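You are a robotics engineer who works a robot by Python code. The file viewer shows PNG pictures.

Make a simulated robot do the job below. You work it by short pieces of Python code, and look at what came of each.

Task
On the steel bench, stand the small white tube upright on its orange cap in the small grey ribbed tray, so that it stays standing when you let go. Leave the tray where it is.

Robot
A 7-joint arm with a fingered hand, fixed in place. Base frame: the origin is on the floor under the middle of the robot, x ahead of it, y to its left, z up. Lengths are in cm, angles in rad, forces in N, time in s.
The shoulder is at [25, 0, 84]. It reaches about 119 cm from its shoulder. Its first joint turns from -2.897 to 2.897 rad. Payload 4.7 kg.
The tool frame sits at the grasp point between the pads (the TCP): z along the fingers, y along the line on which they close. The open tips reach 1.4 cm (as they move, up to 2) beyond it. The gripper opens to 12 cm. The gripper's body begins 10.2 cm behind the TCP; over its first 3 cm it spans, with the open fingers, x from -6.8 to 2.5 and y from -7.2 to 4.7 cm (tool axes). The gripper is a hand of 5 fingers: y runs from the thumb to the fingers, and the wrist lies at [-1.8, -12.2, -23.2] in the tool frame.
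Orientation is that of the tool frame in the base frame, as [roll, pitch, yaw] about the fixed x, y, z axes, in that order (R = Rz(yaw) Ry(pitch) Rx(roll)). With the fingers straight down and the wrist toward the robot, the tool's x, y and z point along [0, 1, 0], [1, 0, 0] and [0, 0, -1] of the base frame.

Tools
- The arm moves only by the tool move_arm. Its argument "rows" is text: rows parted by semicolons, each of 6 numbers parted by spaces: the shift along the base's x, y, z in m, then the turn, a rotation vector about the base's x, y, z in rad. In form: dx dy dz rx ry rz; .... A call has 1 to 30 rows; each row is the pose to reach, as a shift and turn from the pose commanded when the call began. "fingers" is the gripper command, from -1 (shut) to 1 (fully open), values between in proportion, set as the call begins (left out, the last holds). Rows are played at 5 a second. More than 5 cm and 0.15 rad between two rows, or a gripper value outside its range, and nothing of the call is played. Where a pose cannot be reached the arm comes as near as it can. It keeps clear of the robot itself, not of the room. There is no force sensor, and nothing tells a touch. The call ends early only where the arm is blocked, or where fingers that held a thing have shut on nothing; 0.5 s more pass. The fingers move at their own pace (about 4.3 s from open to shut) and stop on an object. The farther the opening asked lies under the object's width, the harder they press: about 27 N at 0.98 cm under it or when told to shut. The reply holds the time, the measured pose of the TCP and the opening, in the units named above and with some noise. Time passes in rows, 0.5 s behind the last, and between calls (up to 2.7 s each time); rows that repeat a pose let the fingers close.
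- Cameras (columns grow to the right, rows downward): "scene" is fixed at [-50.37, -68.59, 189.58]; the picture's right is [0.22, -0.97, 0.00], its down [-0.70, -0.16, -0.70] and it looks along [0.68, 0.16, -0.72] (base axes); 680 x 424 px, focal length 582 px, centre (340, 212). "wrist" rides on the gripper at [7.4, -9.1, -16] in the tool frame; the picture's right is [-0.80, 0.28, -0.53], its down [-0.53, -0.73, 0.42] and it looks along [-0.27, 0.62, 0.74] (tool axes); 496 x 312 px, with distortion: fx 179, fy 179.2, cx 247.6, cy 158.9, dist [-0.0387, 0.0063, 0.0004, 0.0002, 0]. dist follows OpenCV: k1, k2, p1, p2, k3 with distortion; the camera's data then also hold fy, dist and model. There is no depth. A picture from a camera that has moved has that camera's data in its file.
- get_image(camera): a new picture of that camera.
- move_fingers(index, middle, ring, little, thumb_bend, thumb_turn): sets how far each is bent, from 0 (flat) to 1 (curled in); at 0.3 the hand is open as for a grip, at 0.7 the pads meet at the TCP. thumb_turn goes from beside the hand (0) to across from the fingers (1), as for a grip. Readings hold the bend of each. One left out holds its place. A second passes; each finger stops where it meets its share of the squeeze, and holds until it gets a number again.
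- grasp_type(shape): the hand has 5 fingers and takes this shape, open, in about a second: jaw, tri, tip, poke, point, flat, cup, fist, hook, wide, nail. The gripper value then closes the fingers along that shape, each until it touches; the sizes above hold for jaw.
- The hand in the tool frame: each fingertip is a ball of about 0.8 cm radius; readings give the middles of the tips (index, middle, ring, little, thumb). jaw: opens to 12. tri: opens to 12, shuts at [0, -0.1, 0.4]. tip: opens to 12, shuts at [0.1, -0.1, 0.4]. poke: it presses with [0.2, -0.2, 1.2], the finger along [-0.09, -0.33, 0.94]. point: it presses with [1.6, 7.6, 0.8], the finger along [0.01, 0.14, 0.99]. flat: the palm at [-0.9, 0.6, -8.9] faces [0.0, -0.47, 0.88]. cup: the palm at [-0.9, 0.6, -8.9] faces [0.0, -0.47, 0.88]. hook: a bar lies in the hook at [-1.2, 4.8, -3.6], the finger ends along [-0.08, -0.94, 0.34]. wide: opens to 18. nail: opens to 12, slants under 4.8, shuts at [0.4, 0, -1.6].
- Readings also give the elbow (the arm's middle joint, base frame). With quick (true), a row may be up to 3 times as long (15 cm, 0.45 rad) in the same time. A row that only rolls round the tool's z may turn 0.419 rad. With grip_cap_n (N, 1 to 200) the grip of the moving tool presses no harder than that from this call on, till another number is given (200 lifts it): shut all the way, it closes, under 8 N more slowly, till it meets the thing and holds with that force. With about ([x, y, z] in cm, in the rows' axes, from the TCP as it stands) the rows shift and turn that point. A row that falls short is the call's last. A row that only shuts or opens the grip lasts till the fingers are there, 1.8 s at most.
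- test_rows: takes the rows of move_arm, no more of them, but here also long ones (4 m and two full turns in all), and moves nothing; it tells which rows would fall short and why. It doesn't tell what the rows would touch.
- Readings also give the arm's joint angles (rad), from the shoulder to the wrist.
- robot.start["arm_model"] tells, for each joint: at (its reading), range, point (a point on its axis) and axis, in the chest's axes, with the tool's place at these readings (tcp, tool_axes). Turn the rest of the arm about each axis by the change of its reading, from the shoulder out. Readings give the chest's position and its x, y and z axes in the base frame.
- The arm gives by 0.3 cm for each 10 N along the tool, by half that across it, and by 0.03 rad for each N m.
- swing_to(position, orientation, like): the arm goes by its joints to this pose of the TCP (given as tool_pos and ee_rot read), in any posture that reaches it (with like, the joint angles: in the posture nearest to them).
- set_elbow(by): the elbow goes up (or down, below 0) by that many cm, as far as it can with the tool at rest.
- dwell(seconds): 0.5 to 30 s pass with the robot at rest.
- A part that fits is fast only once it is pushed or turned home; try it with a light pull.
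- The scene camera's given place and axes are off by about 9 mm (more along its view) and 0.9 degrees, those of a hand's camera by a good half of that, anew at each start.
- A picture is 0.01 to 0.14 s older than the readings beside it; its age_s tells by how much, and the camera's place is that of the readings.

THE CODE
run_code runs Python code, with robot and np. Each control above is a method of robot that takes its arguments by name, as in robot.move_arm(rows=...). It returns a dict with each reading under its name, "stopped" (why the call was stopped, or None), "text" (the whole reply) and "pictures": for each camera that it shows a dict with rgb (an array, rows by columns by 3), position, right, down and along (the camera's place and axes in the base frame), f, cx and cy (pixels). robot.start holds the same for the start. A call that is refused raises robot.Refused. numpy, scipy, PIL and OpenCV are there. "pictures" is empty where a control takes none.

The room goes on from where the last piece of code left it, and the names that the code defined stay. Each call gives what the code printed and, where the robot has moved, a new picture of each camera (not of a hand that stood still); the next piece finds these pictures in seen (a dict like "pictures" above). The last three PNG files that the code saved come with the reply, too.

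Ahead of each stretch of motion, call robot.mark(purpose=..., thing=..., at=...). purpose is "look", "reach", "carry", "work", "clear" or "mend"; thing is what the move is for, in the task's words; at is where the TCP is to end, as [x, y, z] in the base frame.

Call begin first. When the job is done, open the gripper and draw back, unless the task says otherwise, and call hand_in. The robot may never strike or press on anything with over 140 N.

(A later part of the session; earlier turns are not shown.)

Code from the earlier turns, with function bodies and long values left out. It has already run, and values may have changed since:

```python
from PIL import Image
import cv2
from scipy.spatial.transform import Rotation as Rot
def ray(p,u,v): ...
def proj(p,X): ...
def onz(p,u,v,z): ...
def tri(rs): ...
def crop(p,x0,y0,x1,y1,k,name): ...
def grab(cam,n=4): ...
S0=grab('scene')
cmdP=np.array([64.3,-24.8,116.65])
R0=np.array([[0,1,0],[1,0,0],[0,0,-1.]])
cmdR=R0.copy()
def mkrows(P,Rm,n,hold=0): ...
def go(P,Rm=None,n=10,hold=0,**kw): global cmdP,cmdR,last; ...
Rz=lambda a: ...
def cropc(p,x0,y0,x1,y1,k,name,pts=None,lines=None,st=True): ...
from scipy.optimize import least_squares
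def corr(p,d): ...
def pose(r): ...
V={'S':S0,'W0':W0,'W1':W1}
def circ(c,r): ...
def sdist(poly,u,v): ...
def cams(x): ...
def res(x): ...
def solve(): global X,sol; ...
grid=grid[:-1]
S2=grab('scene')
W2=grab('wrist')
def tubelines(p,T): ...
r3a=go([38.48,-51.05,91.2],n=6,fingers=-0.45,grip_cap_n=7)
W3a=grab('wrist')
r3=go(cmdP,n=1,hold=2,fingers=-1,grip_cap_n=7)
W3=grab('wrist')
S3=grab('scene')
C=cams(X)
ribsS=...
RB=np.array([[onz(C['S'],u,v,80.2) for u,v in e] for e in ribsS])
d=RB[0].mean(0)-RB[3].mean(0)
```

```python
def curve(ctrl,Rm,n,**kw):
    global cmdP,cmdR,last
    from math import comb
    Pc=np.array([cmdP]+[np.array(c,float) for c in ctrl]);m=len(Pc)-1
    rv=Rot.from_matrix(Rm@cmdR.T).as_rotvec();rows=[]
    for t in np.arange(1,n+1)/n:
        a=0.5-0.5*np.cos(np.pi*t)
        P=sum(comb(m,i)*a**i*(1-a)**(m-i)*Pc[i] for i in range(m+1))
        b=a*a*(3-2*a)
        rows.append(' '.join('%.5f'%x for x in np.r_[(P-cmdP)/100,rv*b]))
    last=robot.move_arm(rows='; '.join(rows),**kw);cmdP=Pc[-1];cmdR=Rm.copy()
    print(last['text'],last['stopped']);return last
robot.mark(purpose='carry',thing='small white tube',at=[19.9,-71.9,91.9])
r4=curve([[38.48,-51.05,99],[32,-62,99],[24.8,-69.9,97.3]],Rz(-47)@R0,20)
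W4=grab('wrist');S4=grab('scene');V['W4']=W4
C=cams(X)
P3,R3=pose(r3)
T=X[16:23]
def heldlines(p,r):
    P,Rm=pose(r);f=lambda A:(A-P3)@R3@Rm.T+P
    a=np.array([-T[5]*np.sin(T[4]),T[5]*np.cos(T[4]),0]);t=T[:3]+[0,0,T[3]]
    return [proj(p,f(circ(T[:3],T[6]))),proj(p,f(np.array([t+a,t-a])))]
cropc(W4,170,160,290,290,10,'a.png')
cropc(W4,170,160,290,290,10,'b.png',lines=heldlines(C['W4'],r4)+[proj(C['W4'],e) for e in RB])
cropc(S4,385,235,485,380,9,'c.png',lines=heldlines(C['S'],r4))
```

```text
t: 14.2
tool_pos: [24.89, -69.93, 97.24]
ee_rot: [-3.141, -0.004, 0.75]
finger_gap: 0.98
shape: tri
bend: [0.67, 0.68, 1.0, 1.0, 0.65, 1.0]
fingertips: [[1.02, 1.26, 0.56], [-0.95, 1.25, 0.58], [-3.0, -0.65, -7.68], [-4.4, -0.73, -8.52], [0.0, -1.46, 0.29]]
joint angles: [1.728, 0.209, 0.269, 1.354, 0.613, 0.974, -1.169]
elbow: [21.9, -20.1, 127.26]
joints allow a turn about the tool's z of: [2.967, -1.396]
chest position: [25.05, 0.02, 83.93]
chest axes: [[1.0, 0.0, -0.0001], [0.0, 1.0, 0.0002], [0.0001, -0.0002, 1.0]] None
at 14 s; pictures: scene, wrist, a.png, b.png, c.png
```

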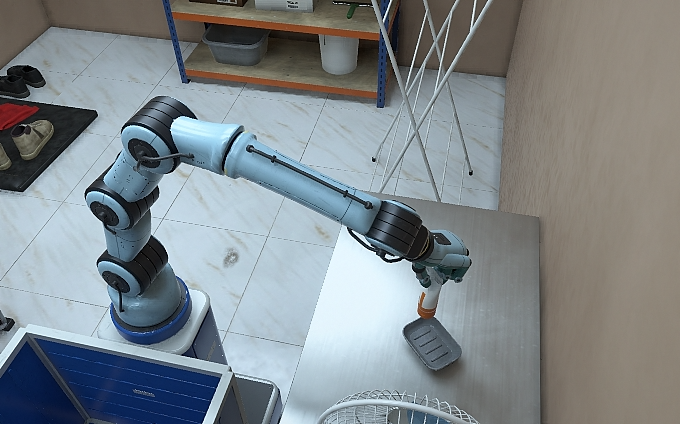

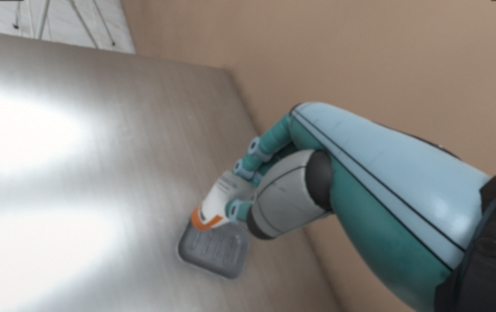

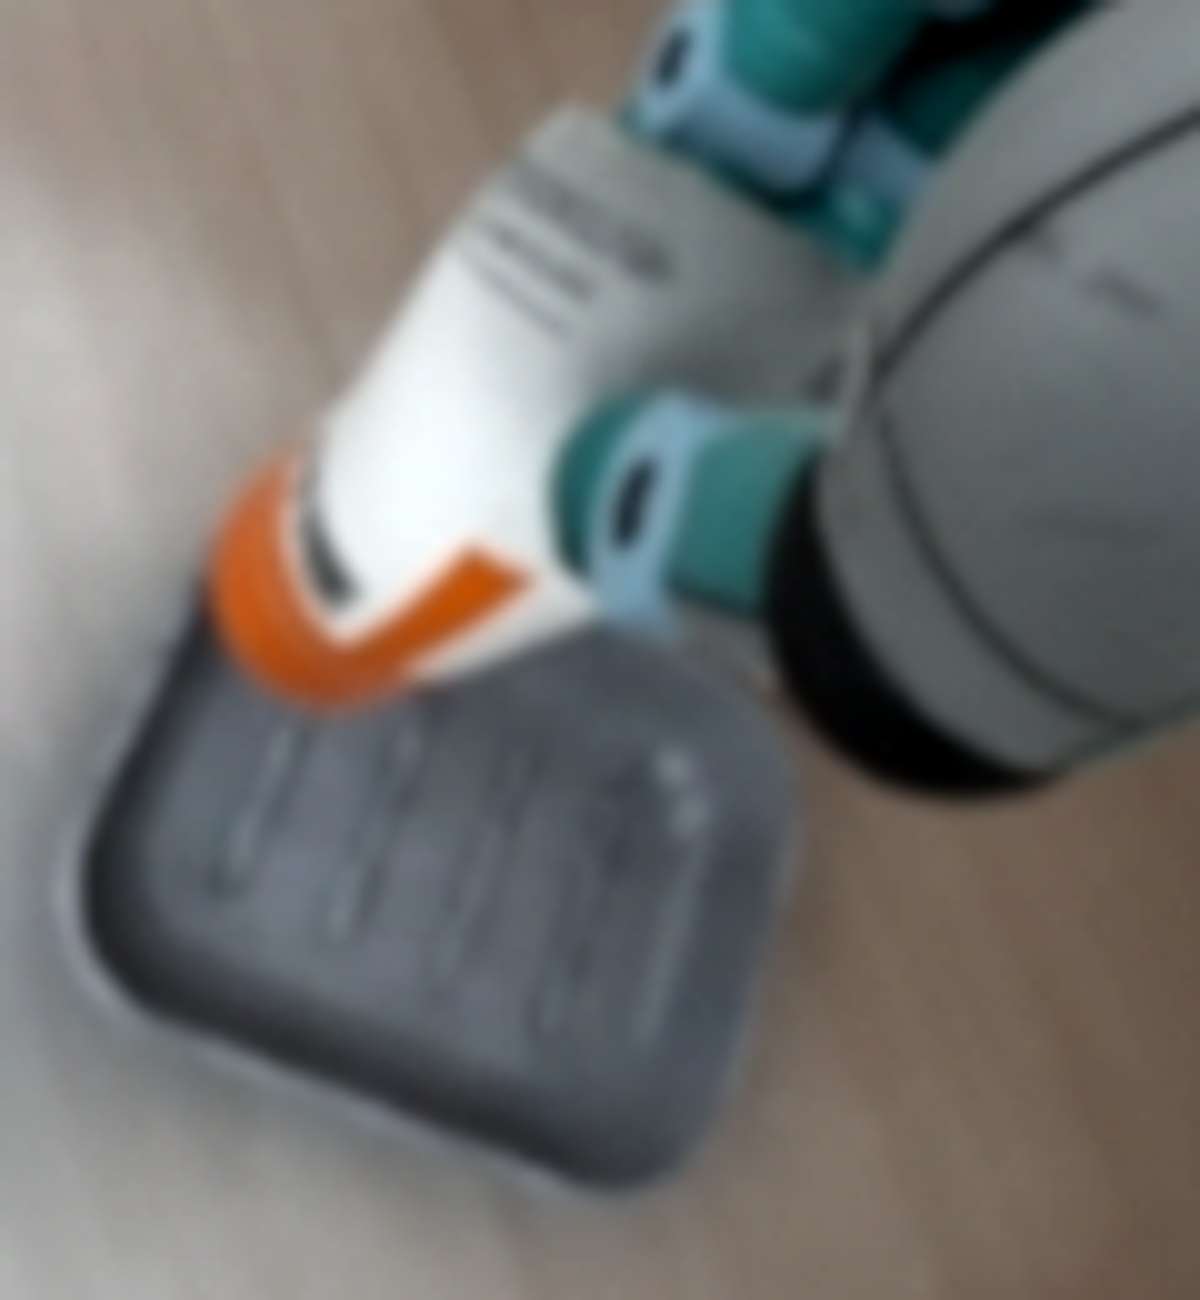

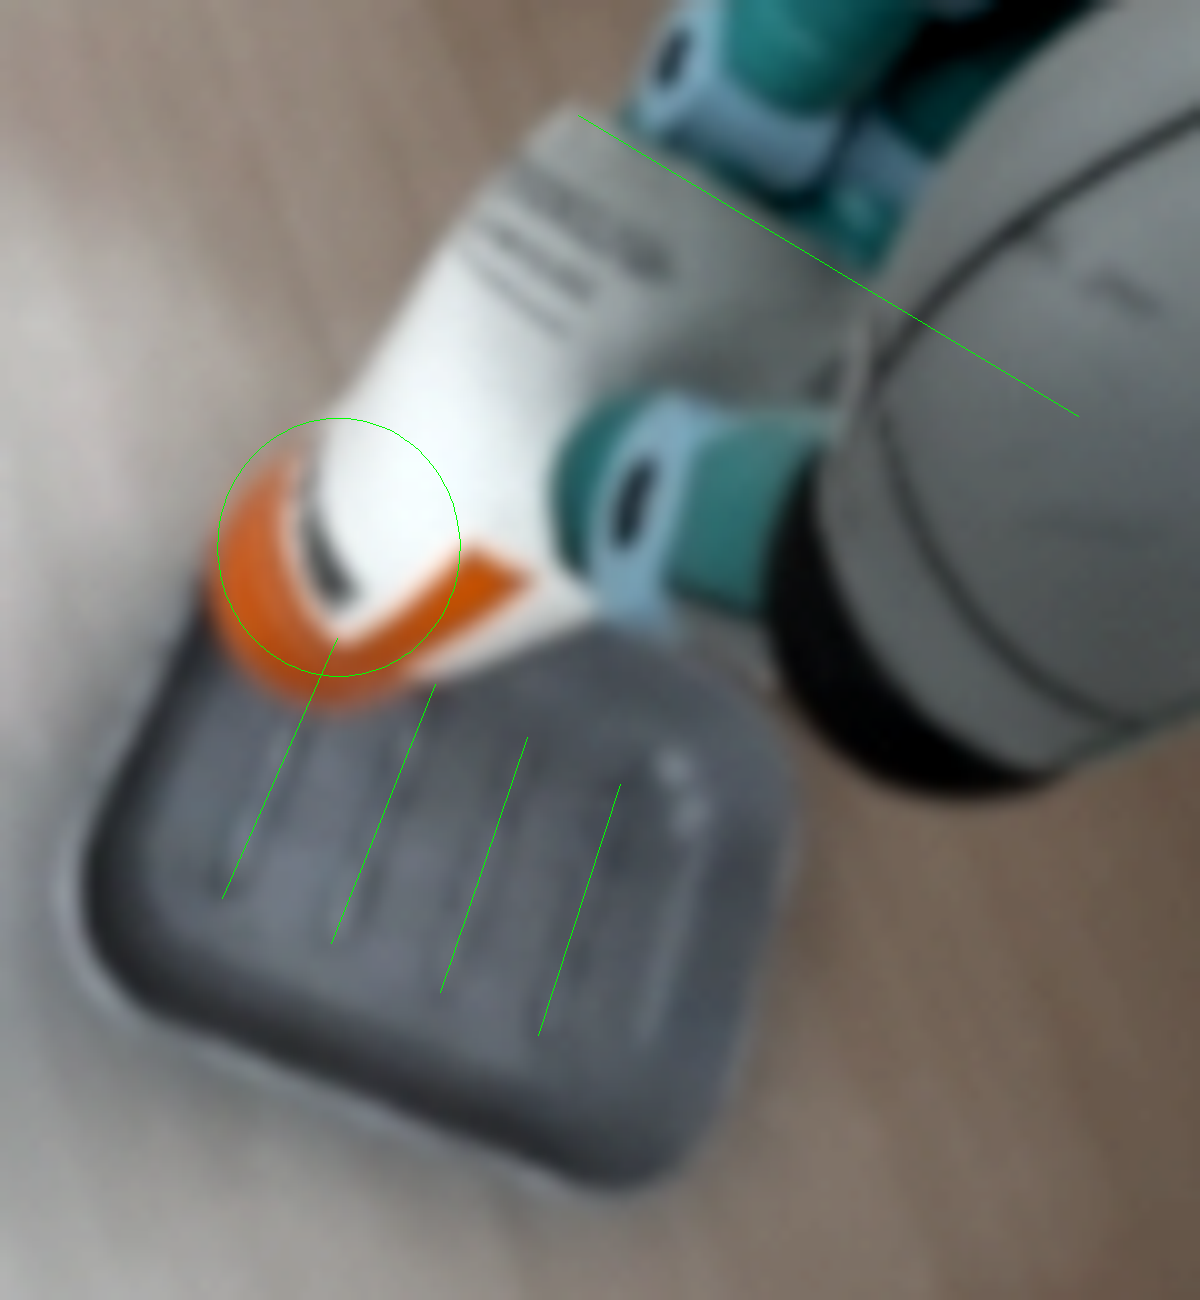

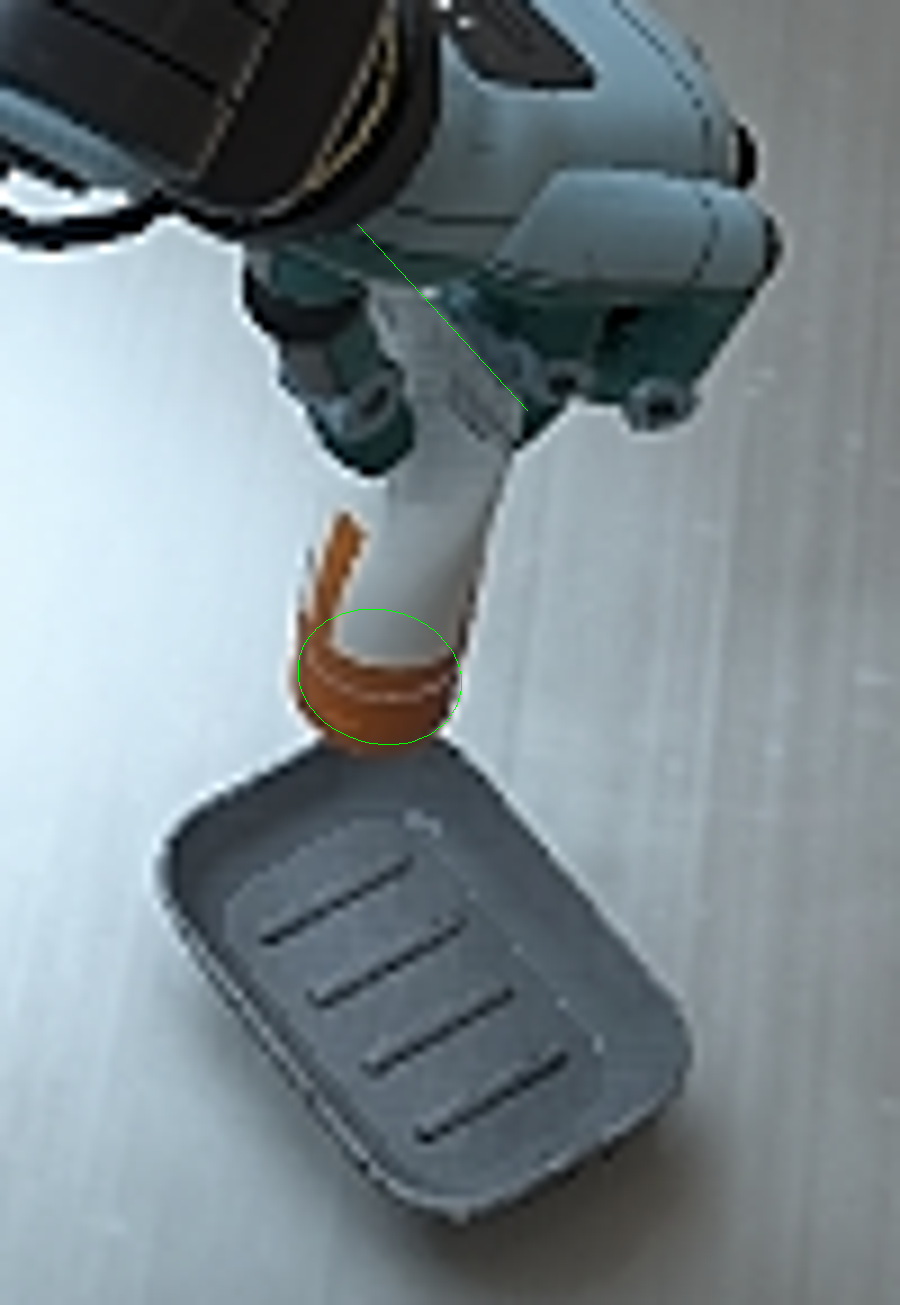

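```python
W4=grab('wrist',12);S4=grab('scene',8);V['W4']=W4;C=cams(X);CS4=corr(S4,X[:6])
ex=np.array([np.cos(np.radians(43)),np.sin(np.radians(43)),0]);ey=np.array([ex[1],-ex[0],0])
def rect(p,z,c=(19.814,-71.823),k=50):
    a=np.arange(-8*k,8*k)/k;b=np.arange(-6*k,6*k)/k
    A,B=np.meshgrid(a,b);Pw=np.array([c[0],c[1],z])-A[...,None]*ex-B[...,None]*ey
    uv=(proj(p,Pw.reshape(-1,3))-0.5).reshape(A.shape+(2,)).astype(np.float32)
    im=cv2.remap(p['rgb'],uv[...,0],uv[...,1],cv2.INTER_CUBIC).astype(float)
    return im
ims=[]
for p in [CS4,C['W4']]:
    im=rect(p,80.3);g=im[200:400,200:600]
    prof=im[270:380].mean((0,2))
    print([(round(-(i-400)/50,1),int(prof[i])) for i in range(200,600,5)])
    lo,hi=np.percentile(g,1)-15,np.percentile(g,99)+25
    im=np.clip((im-lo)/(hi-lo)*255,0,255).astype(np.uint8)
    for i in range(0,800,50): im[:12,i]=[255,0,0];im[296:304,i]=[255,0,0]
    for i in range(0,600,50): im[i,396:404]=[255,0,0]
    ims.append(im)
Image.fromarray(np.vstack(ims)).save('a.png')
# orange outline of the cap in the wrist pictures
def orange(p): a=p['rgb'].astype(float);return (a[...,0]-a[...,2])/(a.sum(2)/3+20)
from scipy.ndimage import map_coordinates
def edge(p,c,angs,r0,r1):
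    O=orange(p);out=[]
    for a in np.radians(angs):
        rr=np.linspace(r0,r1,100);u=c[0]+rr*np.cos(a);v=c[1]+rr*np.sin(a)
        f=map_coordinates(O,[v-.5,u-.5],order=3);i=np.argmin(np.gradient(f));out.append((u[i],v[i]))
    return np.array(out)
for nm,r in [('W3a',r3a),('W3',r3),('W4',r4)]:
    E=edge(C[nm],(204,217),np.arange(80,221,10),8,17);P,Rm=pose(r)
    f=least_squares(lambda q:[sdist(proj(C[nm],circ([q[0],q[1],11.5],1.97)@Rm.T+P),u,v) for u,v in E],[0,0])
    print(nm,f.x,f.fun.round(1),Rm.T@(C[nm]['position']-P))
E=edge(CS4,(426.7,311.5),np.arange(20,171,10),5,12);P,Rm=pose(r4)
f=least_squares(lambda q:[sdist(proj(CS4,circ([q[0],q[1],11.5],1.93)@Rm.T+P),u,v) for u,v in E],[0,0]);print('S4',f.x,f.fun.round(1))
CS0=corr(S0,X[:6]);E=edge(CS0,(354.5,265.5),np.arange(20,171,10),4,11);P,Rm=pose(r3)
f=least_squares(lambda q:[sdist(proj(CS0,circ([q[0],q[1],11.5],1.93)@Rm.T+P),u,v) for u,v in E],[0,0]);print('S0',f.x,f.fun.round(1))
```

```text
[(4.0, 108), (3.9, 108), (3.8, 106), (3.7, 106), (3.6, 111), (3.5, 118), (3.4, 121), (3.3, 113), (3.2, 90), (3.1, 62), (3.0, 52), (2.9, 75), (2.8, 108), (2.7, 122), (2.6, 119), (2.5, 114), (2.4, 113), (2.3, 112), (2.2, 112), (2.1, 112), (2.0, 111), (1.9, 111), (1.8, 111), (1.7, 111), (1.6, 113), (1.5, 117), (1.4, 123), (1.3, 122), (1.2, 110), (1.1, 85), (1.0, 55), (0.9, 49), (0.8, 76), (0.7, 108), (0.6, 119), (0.5, 113), (0.4, 107), (0.3, 105), (0.2, 105), (0.1, 105), (0.0, 104), (-0.1, 104), (-0.2, 104), (-0.3, 103), (-0.4, 104), (-0.5, 107), (-0.6, 112), (-0.7, 115), (-0.8, 112), (-0.9, 100), (-1.0, 77), (-1.1, 51), (-1.2, 49), (-1.3, 77), (-1.4, 105), (-1.5, 111), (-1.6, 105), (-1.7, 101), (-1.8, 101), (-1.9, 102), (-2.0, 103), (-2.1, 103), (-2.2, 103), (-2.3, 103), (-2.4, 102), (-2.5, 101), (-2.6, 102), (-2.7, 108),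 (-2.8, 113), (-2.9, 109), (-3.0, 93), (-3.1, 70), (-3.2, 49), (-3.3, 50), (-3.4, 76), (-3.5, 96), (-3.6, 98), (-3.7, 92), (-3.8, 89), (-3.9, 88)]
[(4.0, 100), (3.9, 100), (3.8, 99), (3.7, 98), (3.6, 99), (3.5, 100), (3.4, 104), (3.3, 106), (3.2, 106), (3.1, 103), (3.0, 99), (2.9, 97), (2.8, 98), (2.7, 101), (2.6, 104), (2.5, 106), (2.4, 107), (2.3, 107), (2.2, 107), (2.1, 107), (2.0, 107), (1.9, 106), (1.8, 106), (1.7, 105), (1.6, 103), (1.5, 102), (1.4, 100), (1.3, 101), (1.2, 101), (1.1, 101), (1.0, 99), (0.9, 96), (0.8, 94), (0.7, 95), (0.6, 98), (0.5, 100), (0.4, 102), (0.3, 103), (0.2, 103), (0.1, 103), (0.0, 103), (-0.1, 102), (-0.2, 102), (-0.3, 101), (-0.4, 100), (-0.5, 99), (-0.6, 97), (-0.7, 97), (-0.8, 98), (-0.9, 100), (-1.0, 101), (-1.1, 100), (-1.2, 97), (-1.3, 95), (-1.4, 94), (-1.5, 95), (-1.6, 96), (-1.7, 97), (-1.8, 98), (-1.9, 98), (-2.0, 98), (-2.1, 98), (-2.2, 97), (-2.3, 97), (-2.4, 96), (-2.5, 95), (-2.6, 94), (-2.7, 92), (-2.8, 90), (-2.9, 90), (-3.0, 91), (-3.1, 91), (-3.2, 90), (-3.3, 89), (-3.4, 88), (-3.5, 87), (-3.6, 88), (-3.7, 90), (-3.8, 90), (-3.9, 91)]
W3a [0.028 0.109] [ 2.  -0.6 -0.2 -0.2 -0.3 -0.1 -0.2 -0.2 -0.2 -0.   0.  -0.   0.3  0.4  0.4] [  6.813  -8.904 -15.724]
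W3 [ 0.017 -0.043] [ 0.7 -0.2 -0.1  0.2 -0.2 -0.1  0.  -0.1 -0.1 -0.1 -0.1 -0.   0.3  0.2  0.2] [  6.823  -8.904 -15.724]
W4 [-0.099 -0.422] [-0.1  0.5  0.3  0.3  0.1  0.4 -0.1 -0.6 -0.9 -0.5 -0.   0.2  0.5  0.5  0.5] [  6.793  -9.037 -15.883]
S4 [-0.025 -0.311] [ 0.3  0.2  0.1 -0.1 -0.1  0.  -0.3 -0.3 -0.4  0.1  0.5 -0.1  0.2  0.2  0.1  0. ]
S0 [0.081 0.015] [ 0.7  0.4  0.1 -0.3 -0.5 -0.1 -0.5 -0.5  0.2  0.2  0.1  0.2  0.1  0.1  0.1  0.1]
at 14 s; pictures: a.png
```

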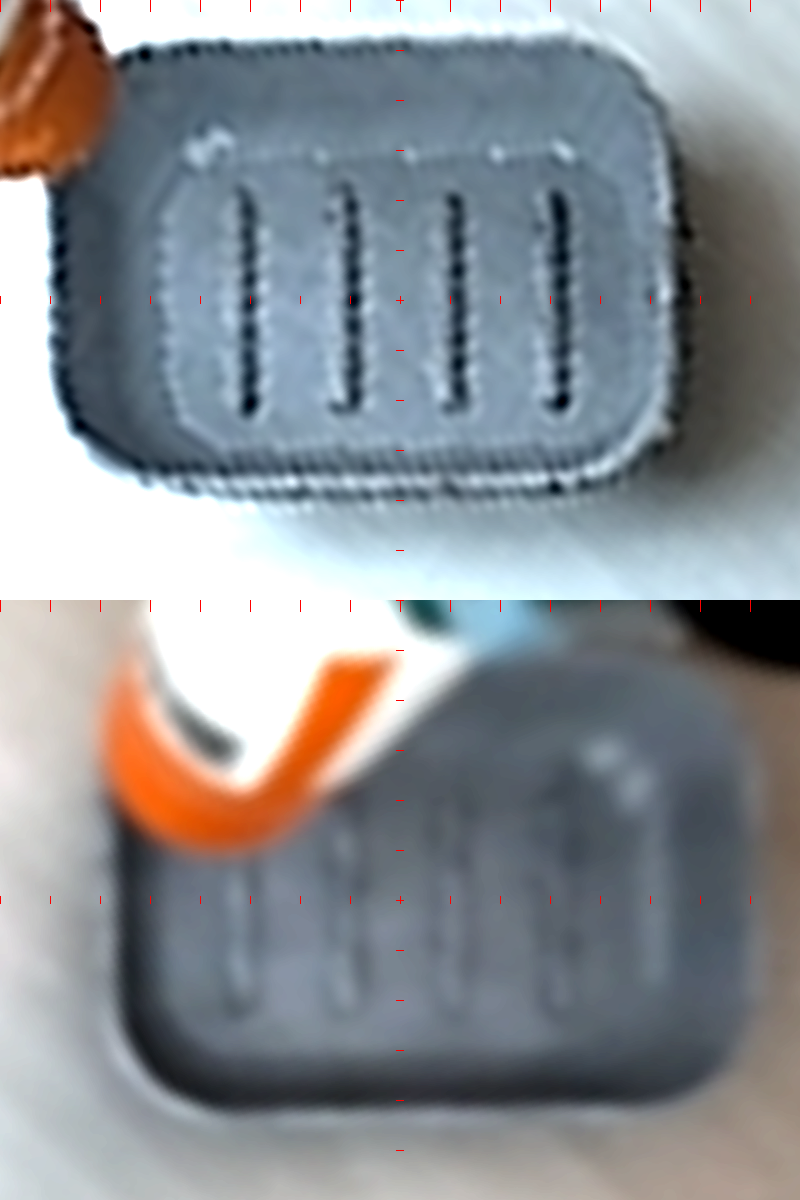

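```python
Rp=Rot.from_rotvec(-np.radians(1.6)*ex).as_matrix()@Rz(-47)@R0
robot.mark(purpose='carry',thing='small white tube',at=[19.9,-71.7,91.7])
r5=curve([[20.5,-71.5,97],[19.87,-71.7,92.8]],Rp,10)
W5=grab('wrist',10);S5=grab('scene',6);V['W5']=W5;C=cams(X);CS5=corr(S5,X[:6])
ctr=np.array([19.814,-71.823,80.3])+0.1*ex-0.05*ey
ribs=[np.array([ctr+a*ex-2.25*ey,ctr+a*ex+2.25*ey]) for a in [3.14,1.05,-1.05,-3.14]]
def capfit(p,c,angs,r0,r1,z,rad):
    E=edge(p,c,angs,r0,r1)
    f=least_squares(lambda q:[sdist(proj(p,circ(ctr+q[0]*ex+q[1]*ey+[0,0,z-80.3],rad)),u,v) for u,v in E],[0,0],loss='soft_l1',f_scale=.4)
    return f.x,np.abs(f.fun).max()
P,Rm=pose(r5);print(Rm.T@(C['W5']['position']-P))
zc=P[2]-11.5
print(zc,capfit(C['W5'],(204,218),np.arange(90,221,10),8,17,zc,1.97))
c=proj(CS5,ctr+[0,0,zc-80.3])[0]
print(capfit(CS5,c,np.arange(20,171,10),5,12,zc,1.93))
cropc(W5,160,160,270,260,11,'a.png',lines=[proj(C['W5'],e) for e in ribs]+[proj(C['W5'],circ(ctr+[0,0,zc-80.3],1.95))])
cropc(S5,390,270,490,380,11,'b.png',lines=[proj(CS5,circ(ctr+[0,0,zc-80.3],1.95))])
```

```text
t: 16.5
tool_pos: [19.84, -71.69, 92.75]
ee_rot: [3.115, 0.002, 0.75]
finger_gap: 0.95
shape: tri
bend: [0.67, 0.68, 1.0, 1.0, 0.66, 1.0]
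fingertips: [[1.02, 1.26, 0.56], [-0.95, 1.25, 0.58], [-3.05, -0.51, -7.82], [-4.4, -0.73, -8.52], [0.11, -1.64, 0.23]]
joint angles: [1.805, 0.26, 0.307, 1.337, 0.689, 0.948, -1.314]
elbow: [19.96, -22.4, 125.58]
joints allow a turn about the tool's z of: [3.316, -1.571]
chest position: [25.05, 0.02, 83.93]
chest axes: [[1.0, 0.0, -0.0001], [0.0, 1.0, 0.0002], [0.0001, -0.0002, 1.0]] None
[  6.735  -8.952 -15.968]
81.25 (array([-0.151,  0.017]), np.float64(0.35211967021084173))
(array([ 0.011, -0.028]), np.float64(4.097328200731891))
at 16 s; pictures: scene, wrist, a.png, b.png
```

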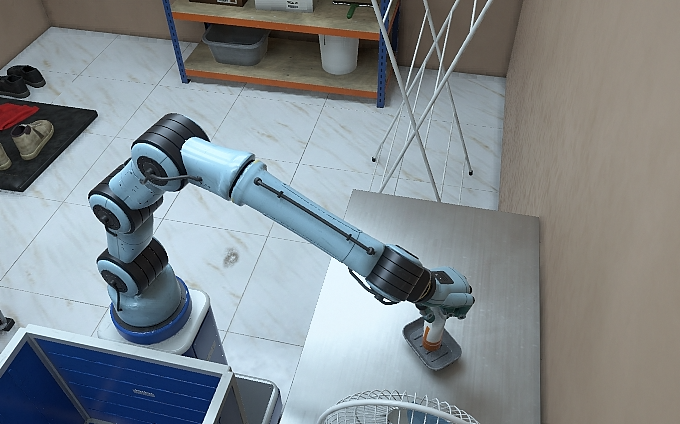

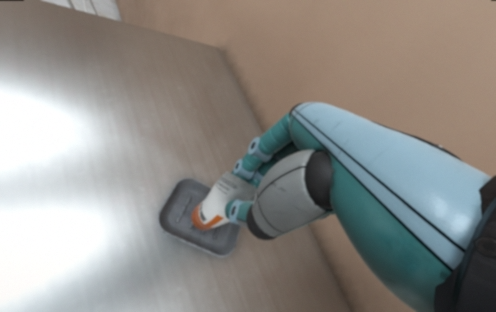

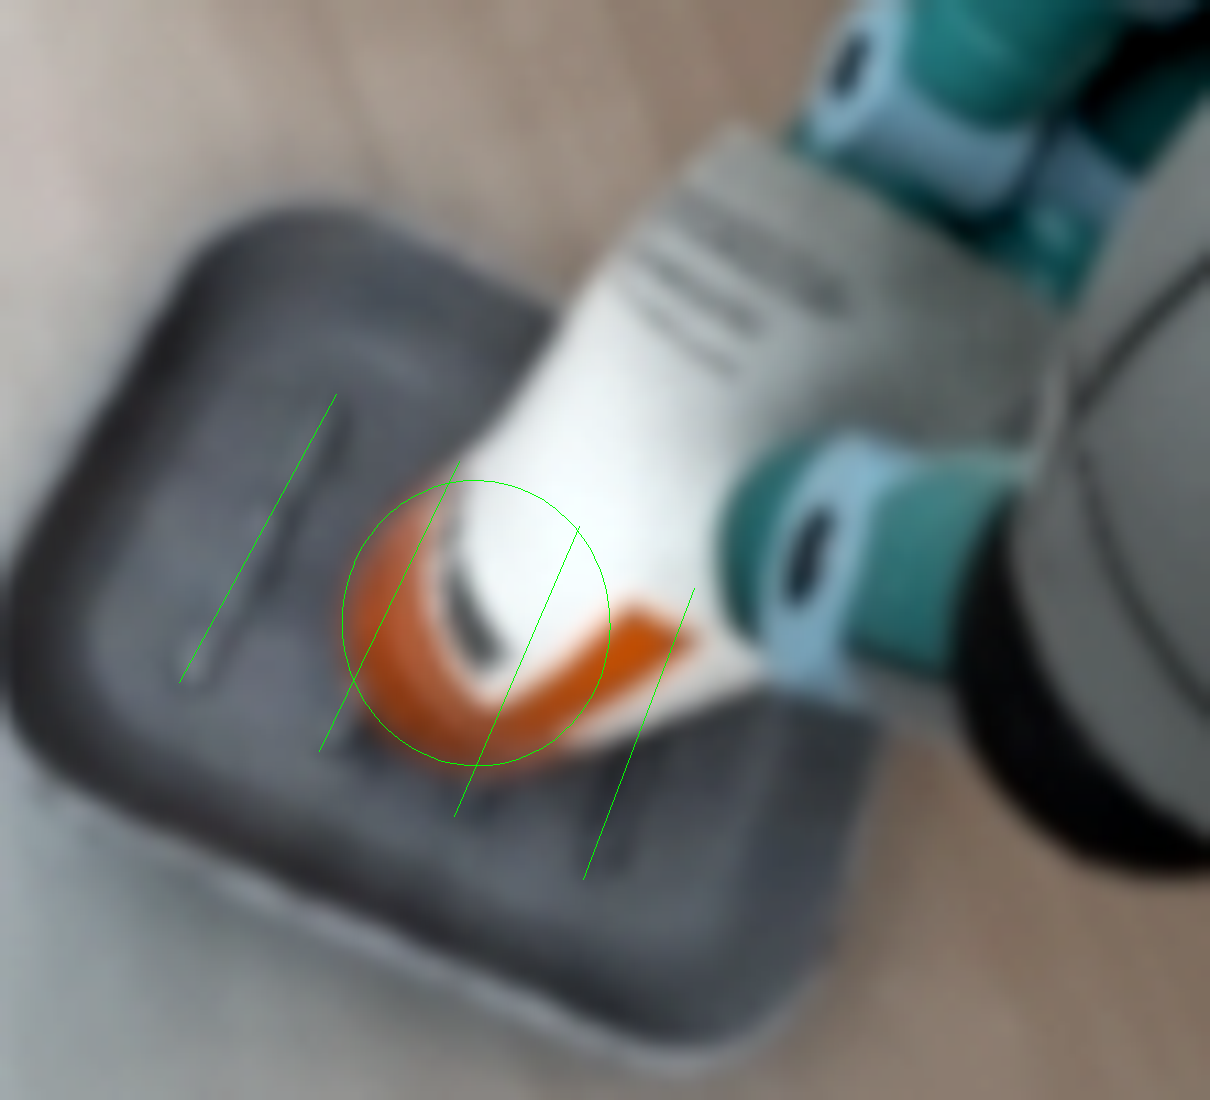

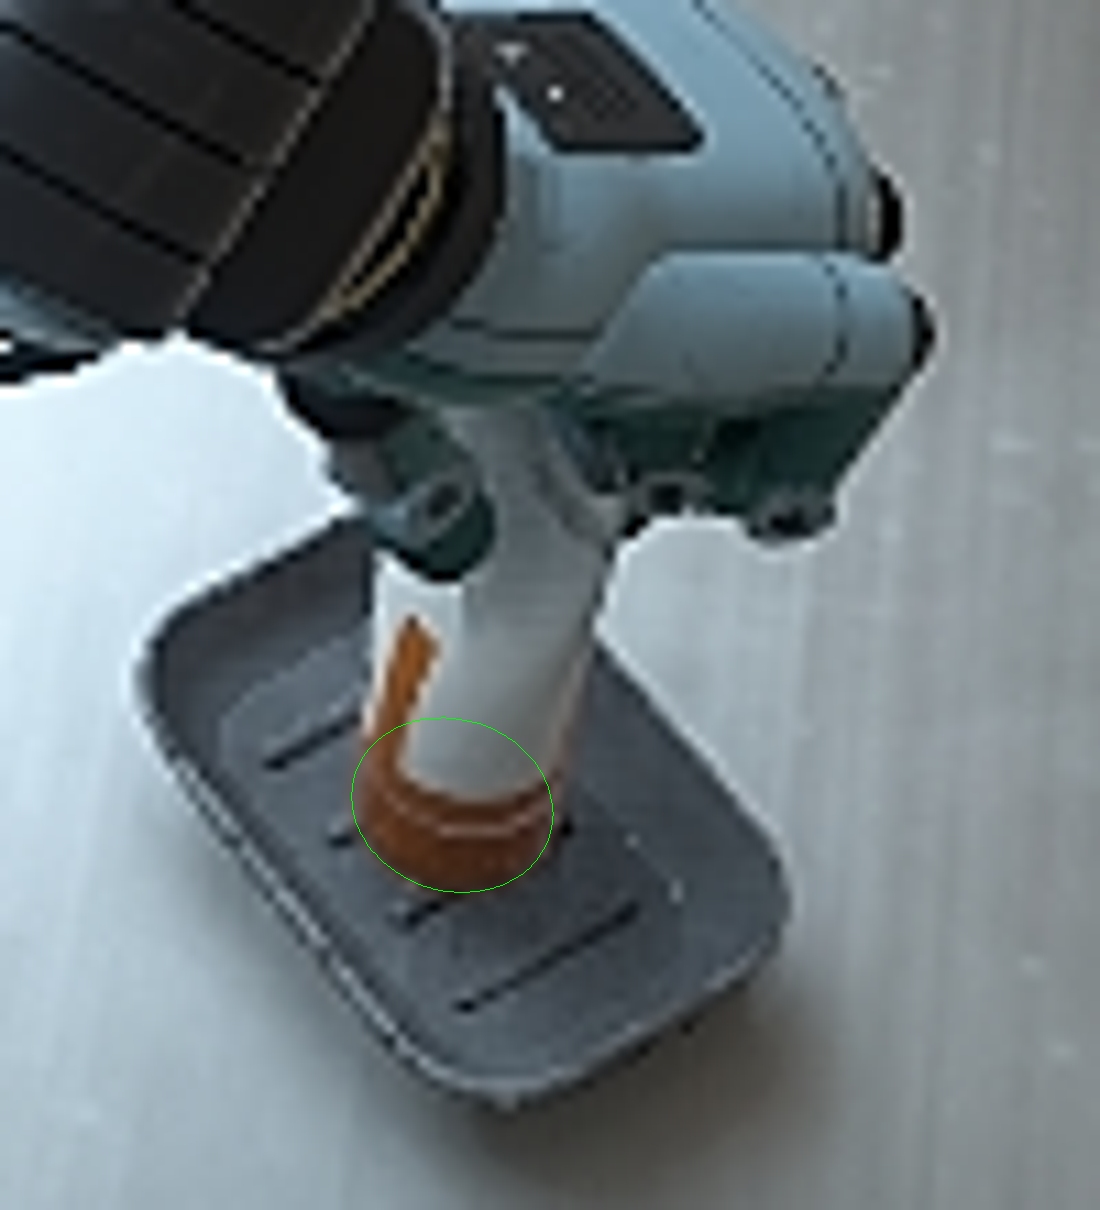

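```python
robot.mark(purpose='carry',thing='small white tube',at=[19.9,-71.7,91.6])
r6=go([19.89,-71.68,91.52],Rp,n=5)
W6=grab('wrist',10);S6=grab('scene',6);V['W6']=W6;C=cams(X);CS6=corr(S6,X[:6])
print(W6['position']-W5['position'])
def shift(a,b,x0,y0,x1,y1,fn=lambda p:p['rgb'].mean(2)):
    A=fn(a);B=fn(b);vv,uu=np.mgrid[y0:y1,x0:x1]
    f=least_squares(lambda q:(map_coordinates(B,[vv+q[1],uu+q[0]],order=3)*q[2]+q[3]-A[y0:y1,x0:x1]).ravel(),[0.01,0.01,1,0]);return f.x[:2]
print('cap',shift(W5,W6,196,208,222,226),'text',shift(W5,W6,220,177,238,192),'thumb',shift(W5,W6,227,200,242,218),'index',shift(W5,W6,237,158,252,172))
print('scene cap',shift(S5,S6,420,325,445,356,orange),proj(CS6,ctr+[0,0,1]+W6['position']-W5['position'])-proj(CS6,ctr+[0,0,1]))
print(capfit(C['W6'],(204,218),np.arange(90,221,10),8,17,80.3,1.97),capfit(CS6,proj(CS6,ctr)[0],np.arange(20,171,10),5,12,80.3,1.93))
cropc(W6,160,160,270,260,11,'a.png')
cropc(S6,390,270,490,380,11,'b.png')
```

```text
t: 17.6
tool_pos: [19.74, -71.75, 92.11]
ee_rot: [3.113, 0.003, 0.748]
finger_gap: 0.99
shape: tri
bend: [0.67, 0.68, 1.0, 1.0, 0.66, 1.0]
fingertips: [[1.02, 1.26, 0.56], [-0.99, 1.24, 0.43], [-3.05, -0.51, -7.82], [-4.4, -0.73, -8.52], [0.11, -1.64, 0.23]]
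joint angles: [1.806, 0.26, 0.316, 1.342, 0.7, 0.935, -1.33]
elbow: [19.65, -22.44, 125.93]
joints allow a turn about the tool's z of: [3.316, -1.571]
chest position: [25.04, 0.04, 83.93]
chest axes: [[1.0, 0.0, 0.0], [0.0, 1.0, 0.0], [0.0, 0.0, 1.0]] None
[-0.02  0.04 -0.77]
cap [-0.375 -0.347] text [ 0.7   -0.844] thumb [-0.328 -0.256] index [-0.016 -0.052]
scene cap [-0.255  1.644] [[-0.558  1.971]]
(array([-0.231,  0.05 ]), np.float64(0.3186619581428326)) (array([0.116, 0.149]), np.float64(0.9124070195098206))
at 18 s; pictures: scene, wrist, a.png, b.png
```

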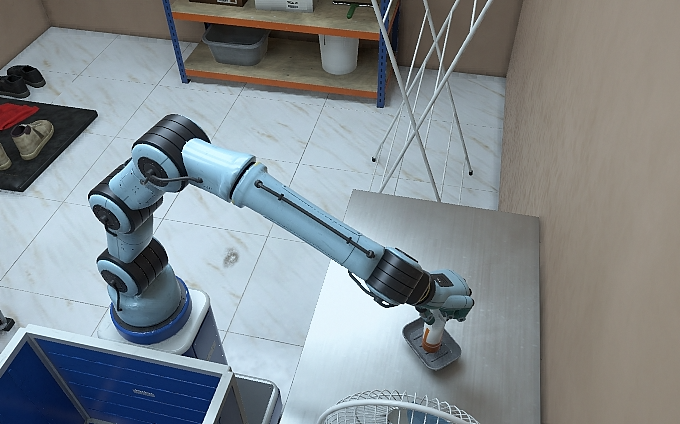

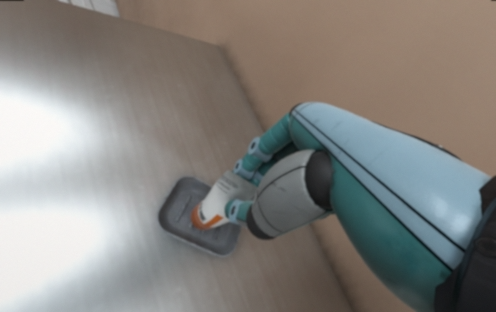

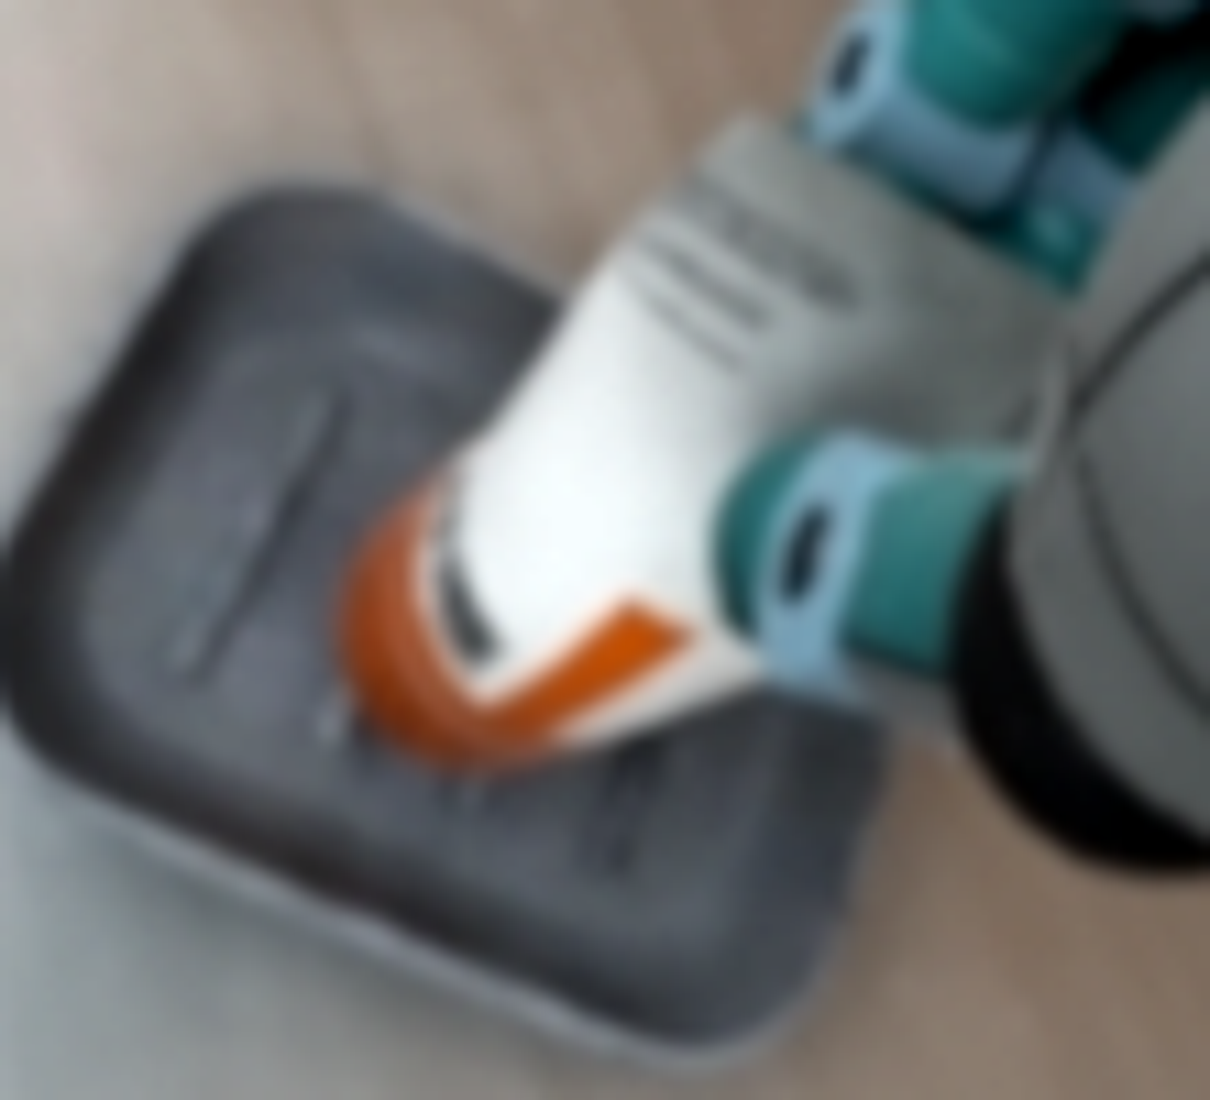

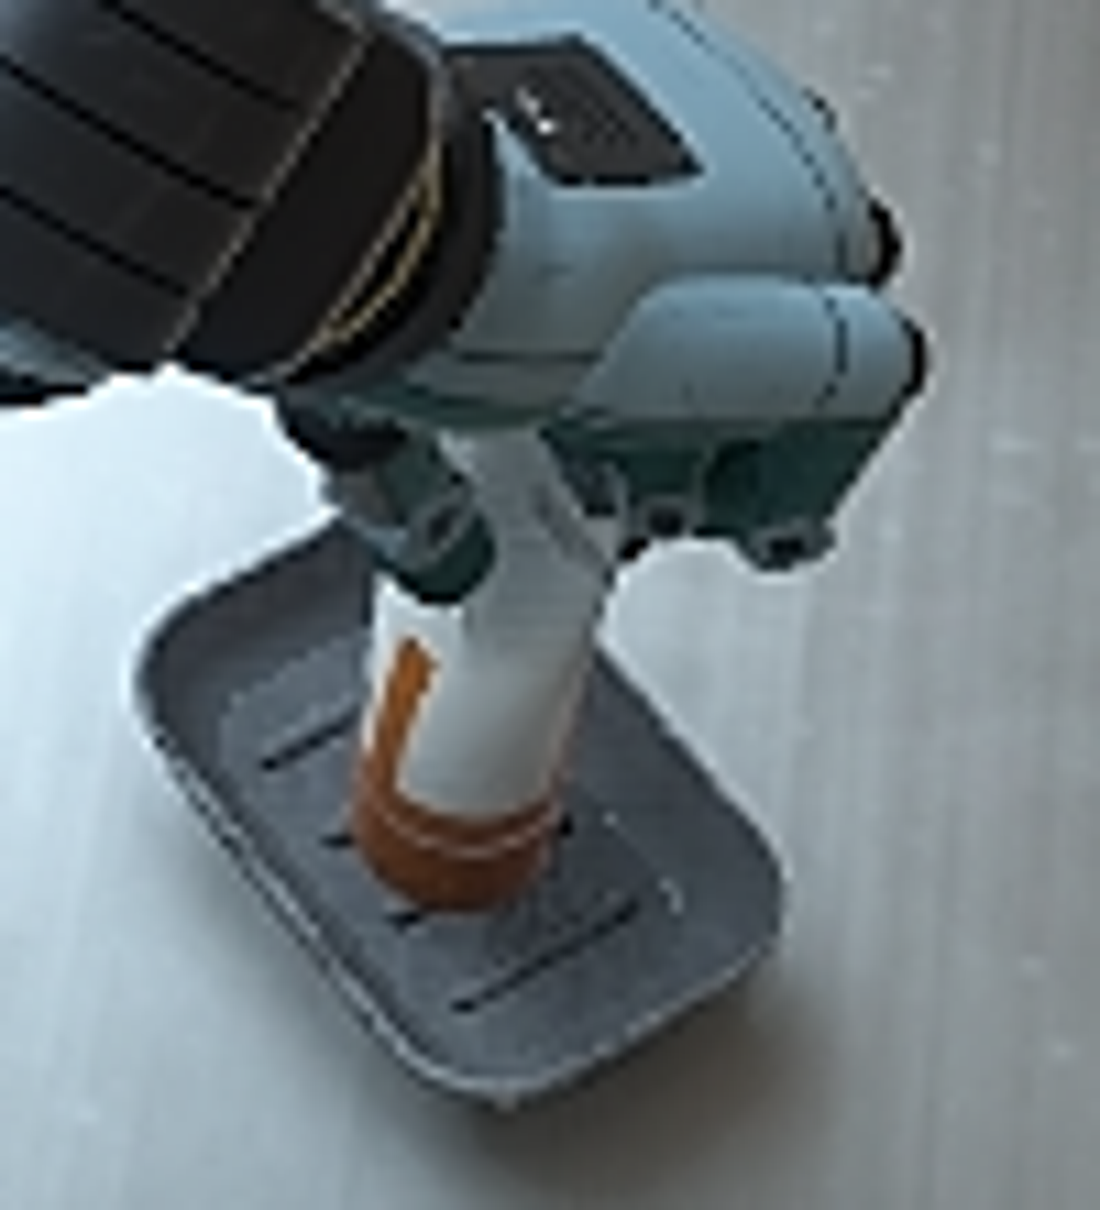

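```python
robot.mark(purpose='clear',thing='small white tube',at=[19.87,-71.7,92.1])
r7=go([19.87,-71.7,92.0],Rp,n=1)
r8=go(cmdP,Rp,n=1,fingers=-0.05)
W8=grab('wrist',6);S8=grab('scene',6);V['W8']=W8;C=cams(X);CS8=corr(S8,X[:6])
T8=np.r_[ctr+[0,0,.4],T[3],T[4]-np.radians(47),T[5],T[6]]
cropc(W8,160,150,280,260,10,'a.png',lines=tubelines(C['W8'],T8))
cropc(S8,390,270,490,380,11,'b.png',lines=tubelines(CS8,T8))
```

```text
t: 18.2
tool_pos: [19.73, -71.79, 92.15]
ee_rot: [3.116, 0.003, 0.749]
finger_gap: 0.99
shape: tri
bend: [0.67, 0.68, 1.0, 1.0, 0.66, 1.0]
fingertips: [[1.02, 1.26, 0.56], [-0.99, 1.24, 0.43], [-3.05, -0.51, -7.82], [-4.4, -0.73, -8.52], [0.11, -1.64, 0.23]]
joint angles: [1.806, 0.262, 0.314, 1.339, 0.696, 0.939, -1.326]
elbow: [19.65, -22.44, 125.93]
joints allow a turn about the tool's z of: [3.316, -1.571]
chest position: [25.04, 0.03, 83.93]
chest axes: [[1.0, 0.0, 0.0], [0.0, 1.0, 0.0001], [0.0, -0.0001, 1.0]] None
t: 20.3
tool_pos: [19.78, -71.63, 92.04]
ee_rot: [3.115, 0.001, 0.751]
finger_gap: 5.6
shape: tri
bend: [0.51, 0.51, 0.95, 0.96, 0.51, 1.0]
fingertips: [[1.03, 3.62, 0.51], [-0.92, 3.67, 0.44], [-2.87, -0.76, -6.64], [-4.41, -0.94, -7.44], [-0.02, -3.78, 0.34]]
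joint angles: [1.806, 0.262, 0.316, 1.34, 0.696, 0.939, -1.328]
elbow: [19.65, -22.44, 125.93]
joints allow a turn about the tool's z of: [3.316, -1.571]
chest position: [25.05, 0.03, 83.93]
chest axes: [[1.0, 0.0, -0.0001], [0.0, 1.0, 0.0001], [0.0001, -0.0001, 1.0]] None
at 20 s; pictures: scene, wrist, a.png, b.png
```

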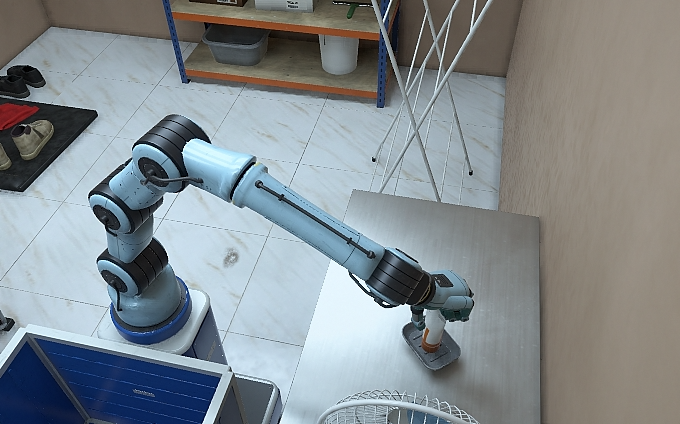

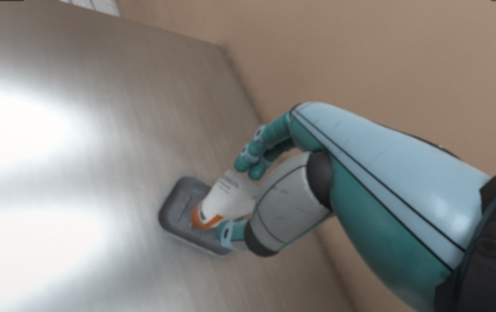

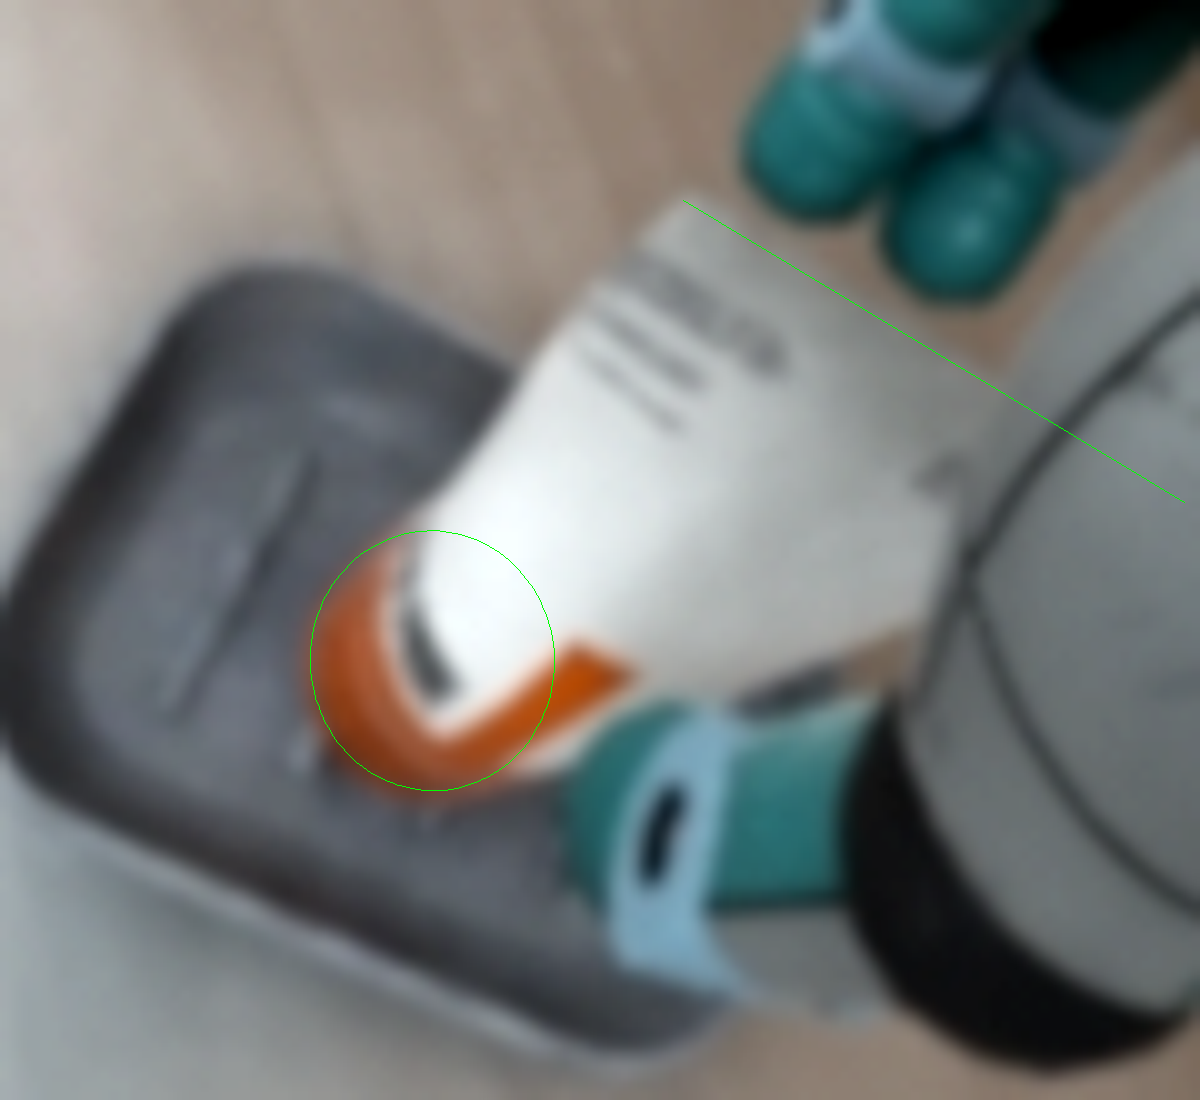

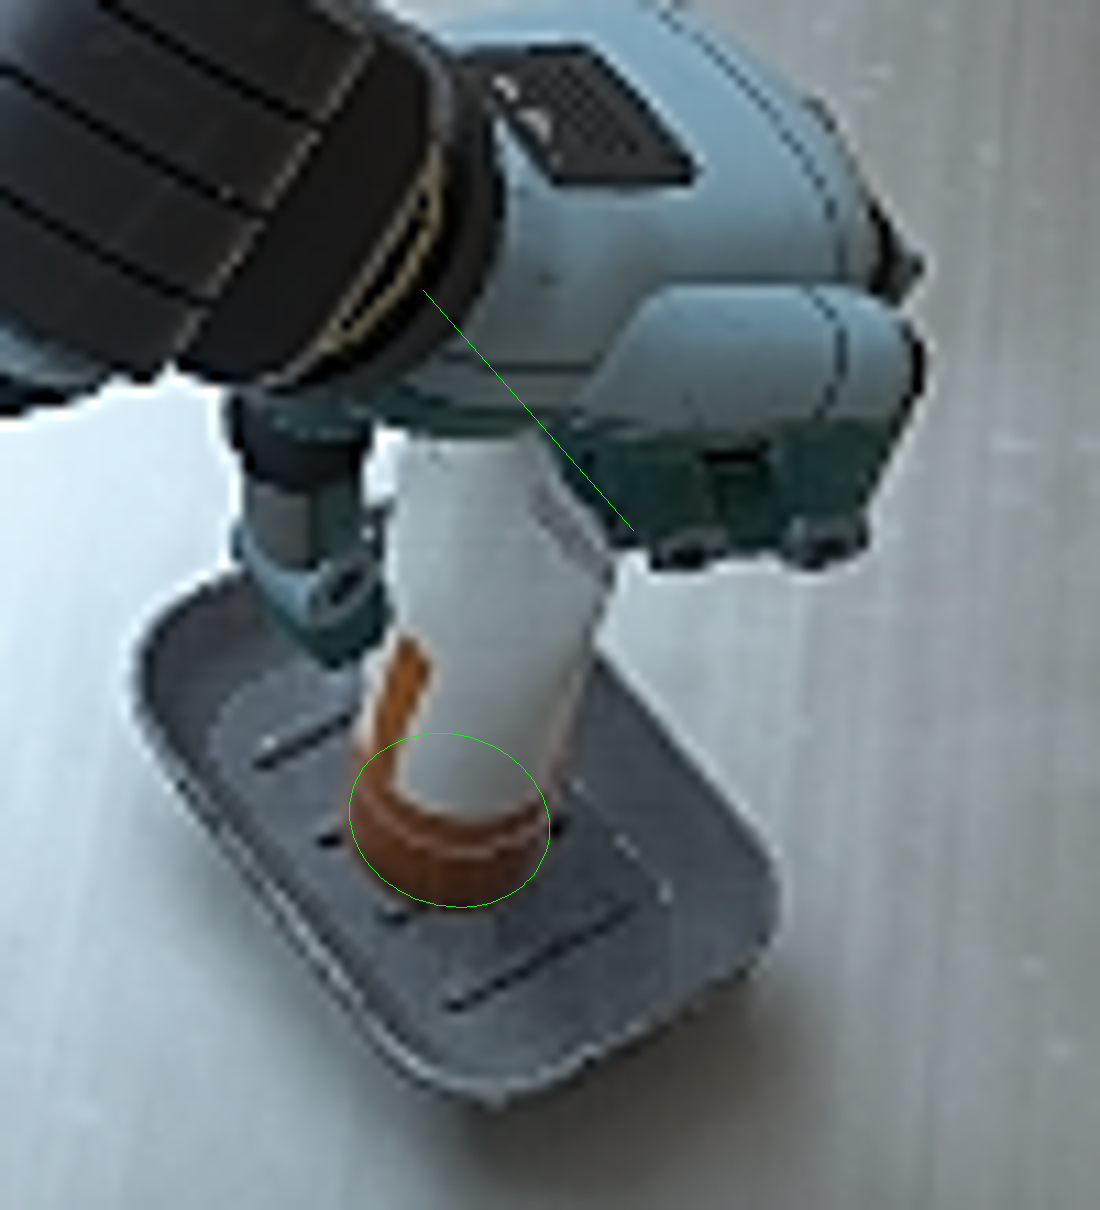

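```python
robot.mark(purpose='clear',thing='small white tube',at=[27,-62,110])
r9=curve([[19.87,-71.7,101],[19.87,-71.7,106],[27,-62,110]],Rp,12,fingers=1)
S9=grab('scene',4);W9=grab('wrist',4);CS9=corr(S9,X[:6])
print('tray shift px',shift(S0,S9,425,356,465,374))
cropc(S9,390,270,490,380,10,'a.png',lines=tubelines(CS9,T8))
```

```text
t: 23.2
tool_pos: [27.09, -62.09, 110.01]
ee_rot: [3.116, 0.005, 0.748]
finger_gap: 11.66
shape: tri
bend: [0.3, 0.3, 0.95, 0.96, 0.31, 0.97]
fingertips: [[1.12, 6.87, 0.43], [-1.08, 6.83, 0.47], [-2.88, -0.79, -6.48], [-4.41, -0.94, -7.44], [0.01, -6.93, 0.32]]
joint angles: [1.717, 0.04, 0.202, 1.382, 0.567, 1.124, -1.044]
elbow: [23.37, -10.6, 131.02]
joints allow a turn about the tool's z of: [2.793, -1.222]
chest position: [25.04, 0.03, 83.93]
chest axes: [[1.0, -0.0001, -0.0001], [0.0001, 1.0, 0.0001], [0.0001, -0.0001, 1.0]] None
tray shift px [-1.13   0.233]
at 23 s; pictures: scene, wrist, a.png
```

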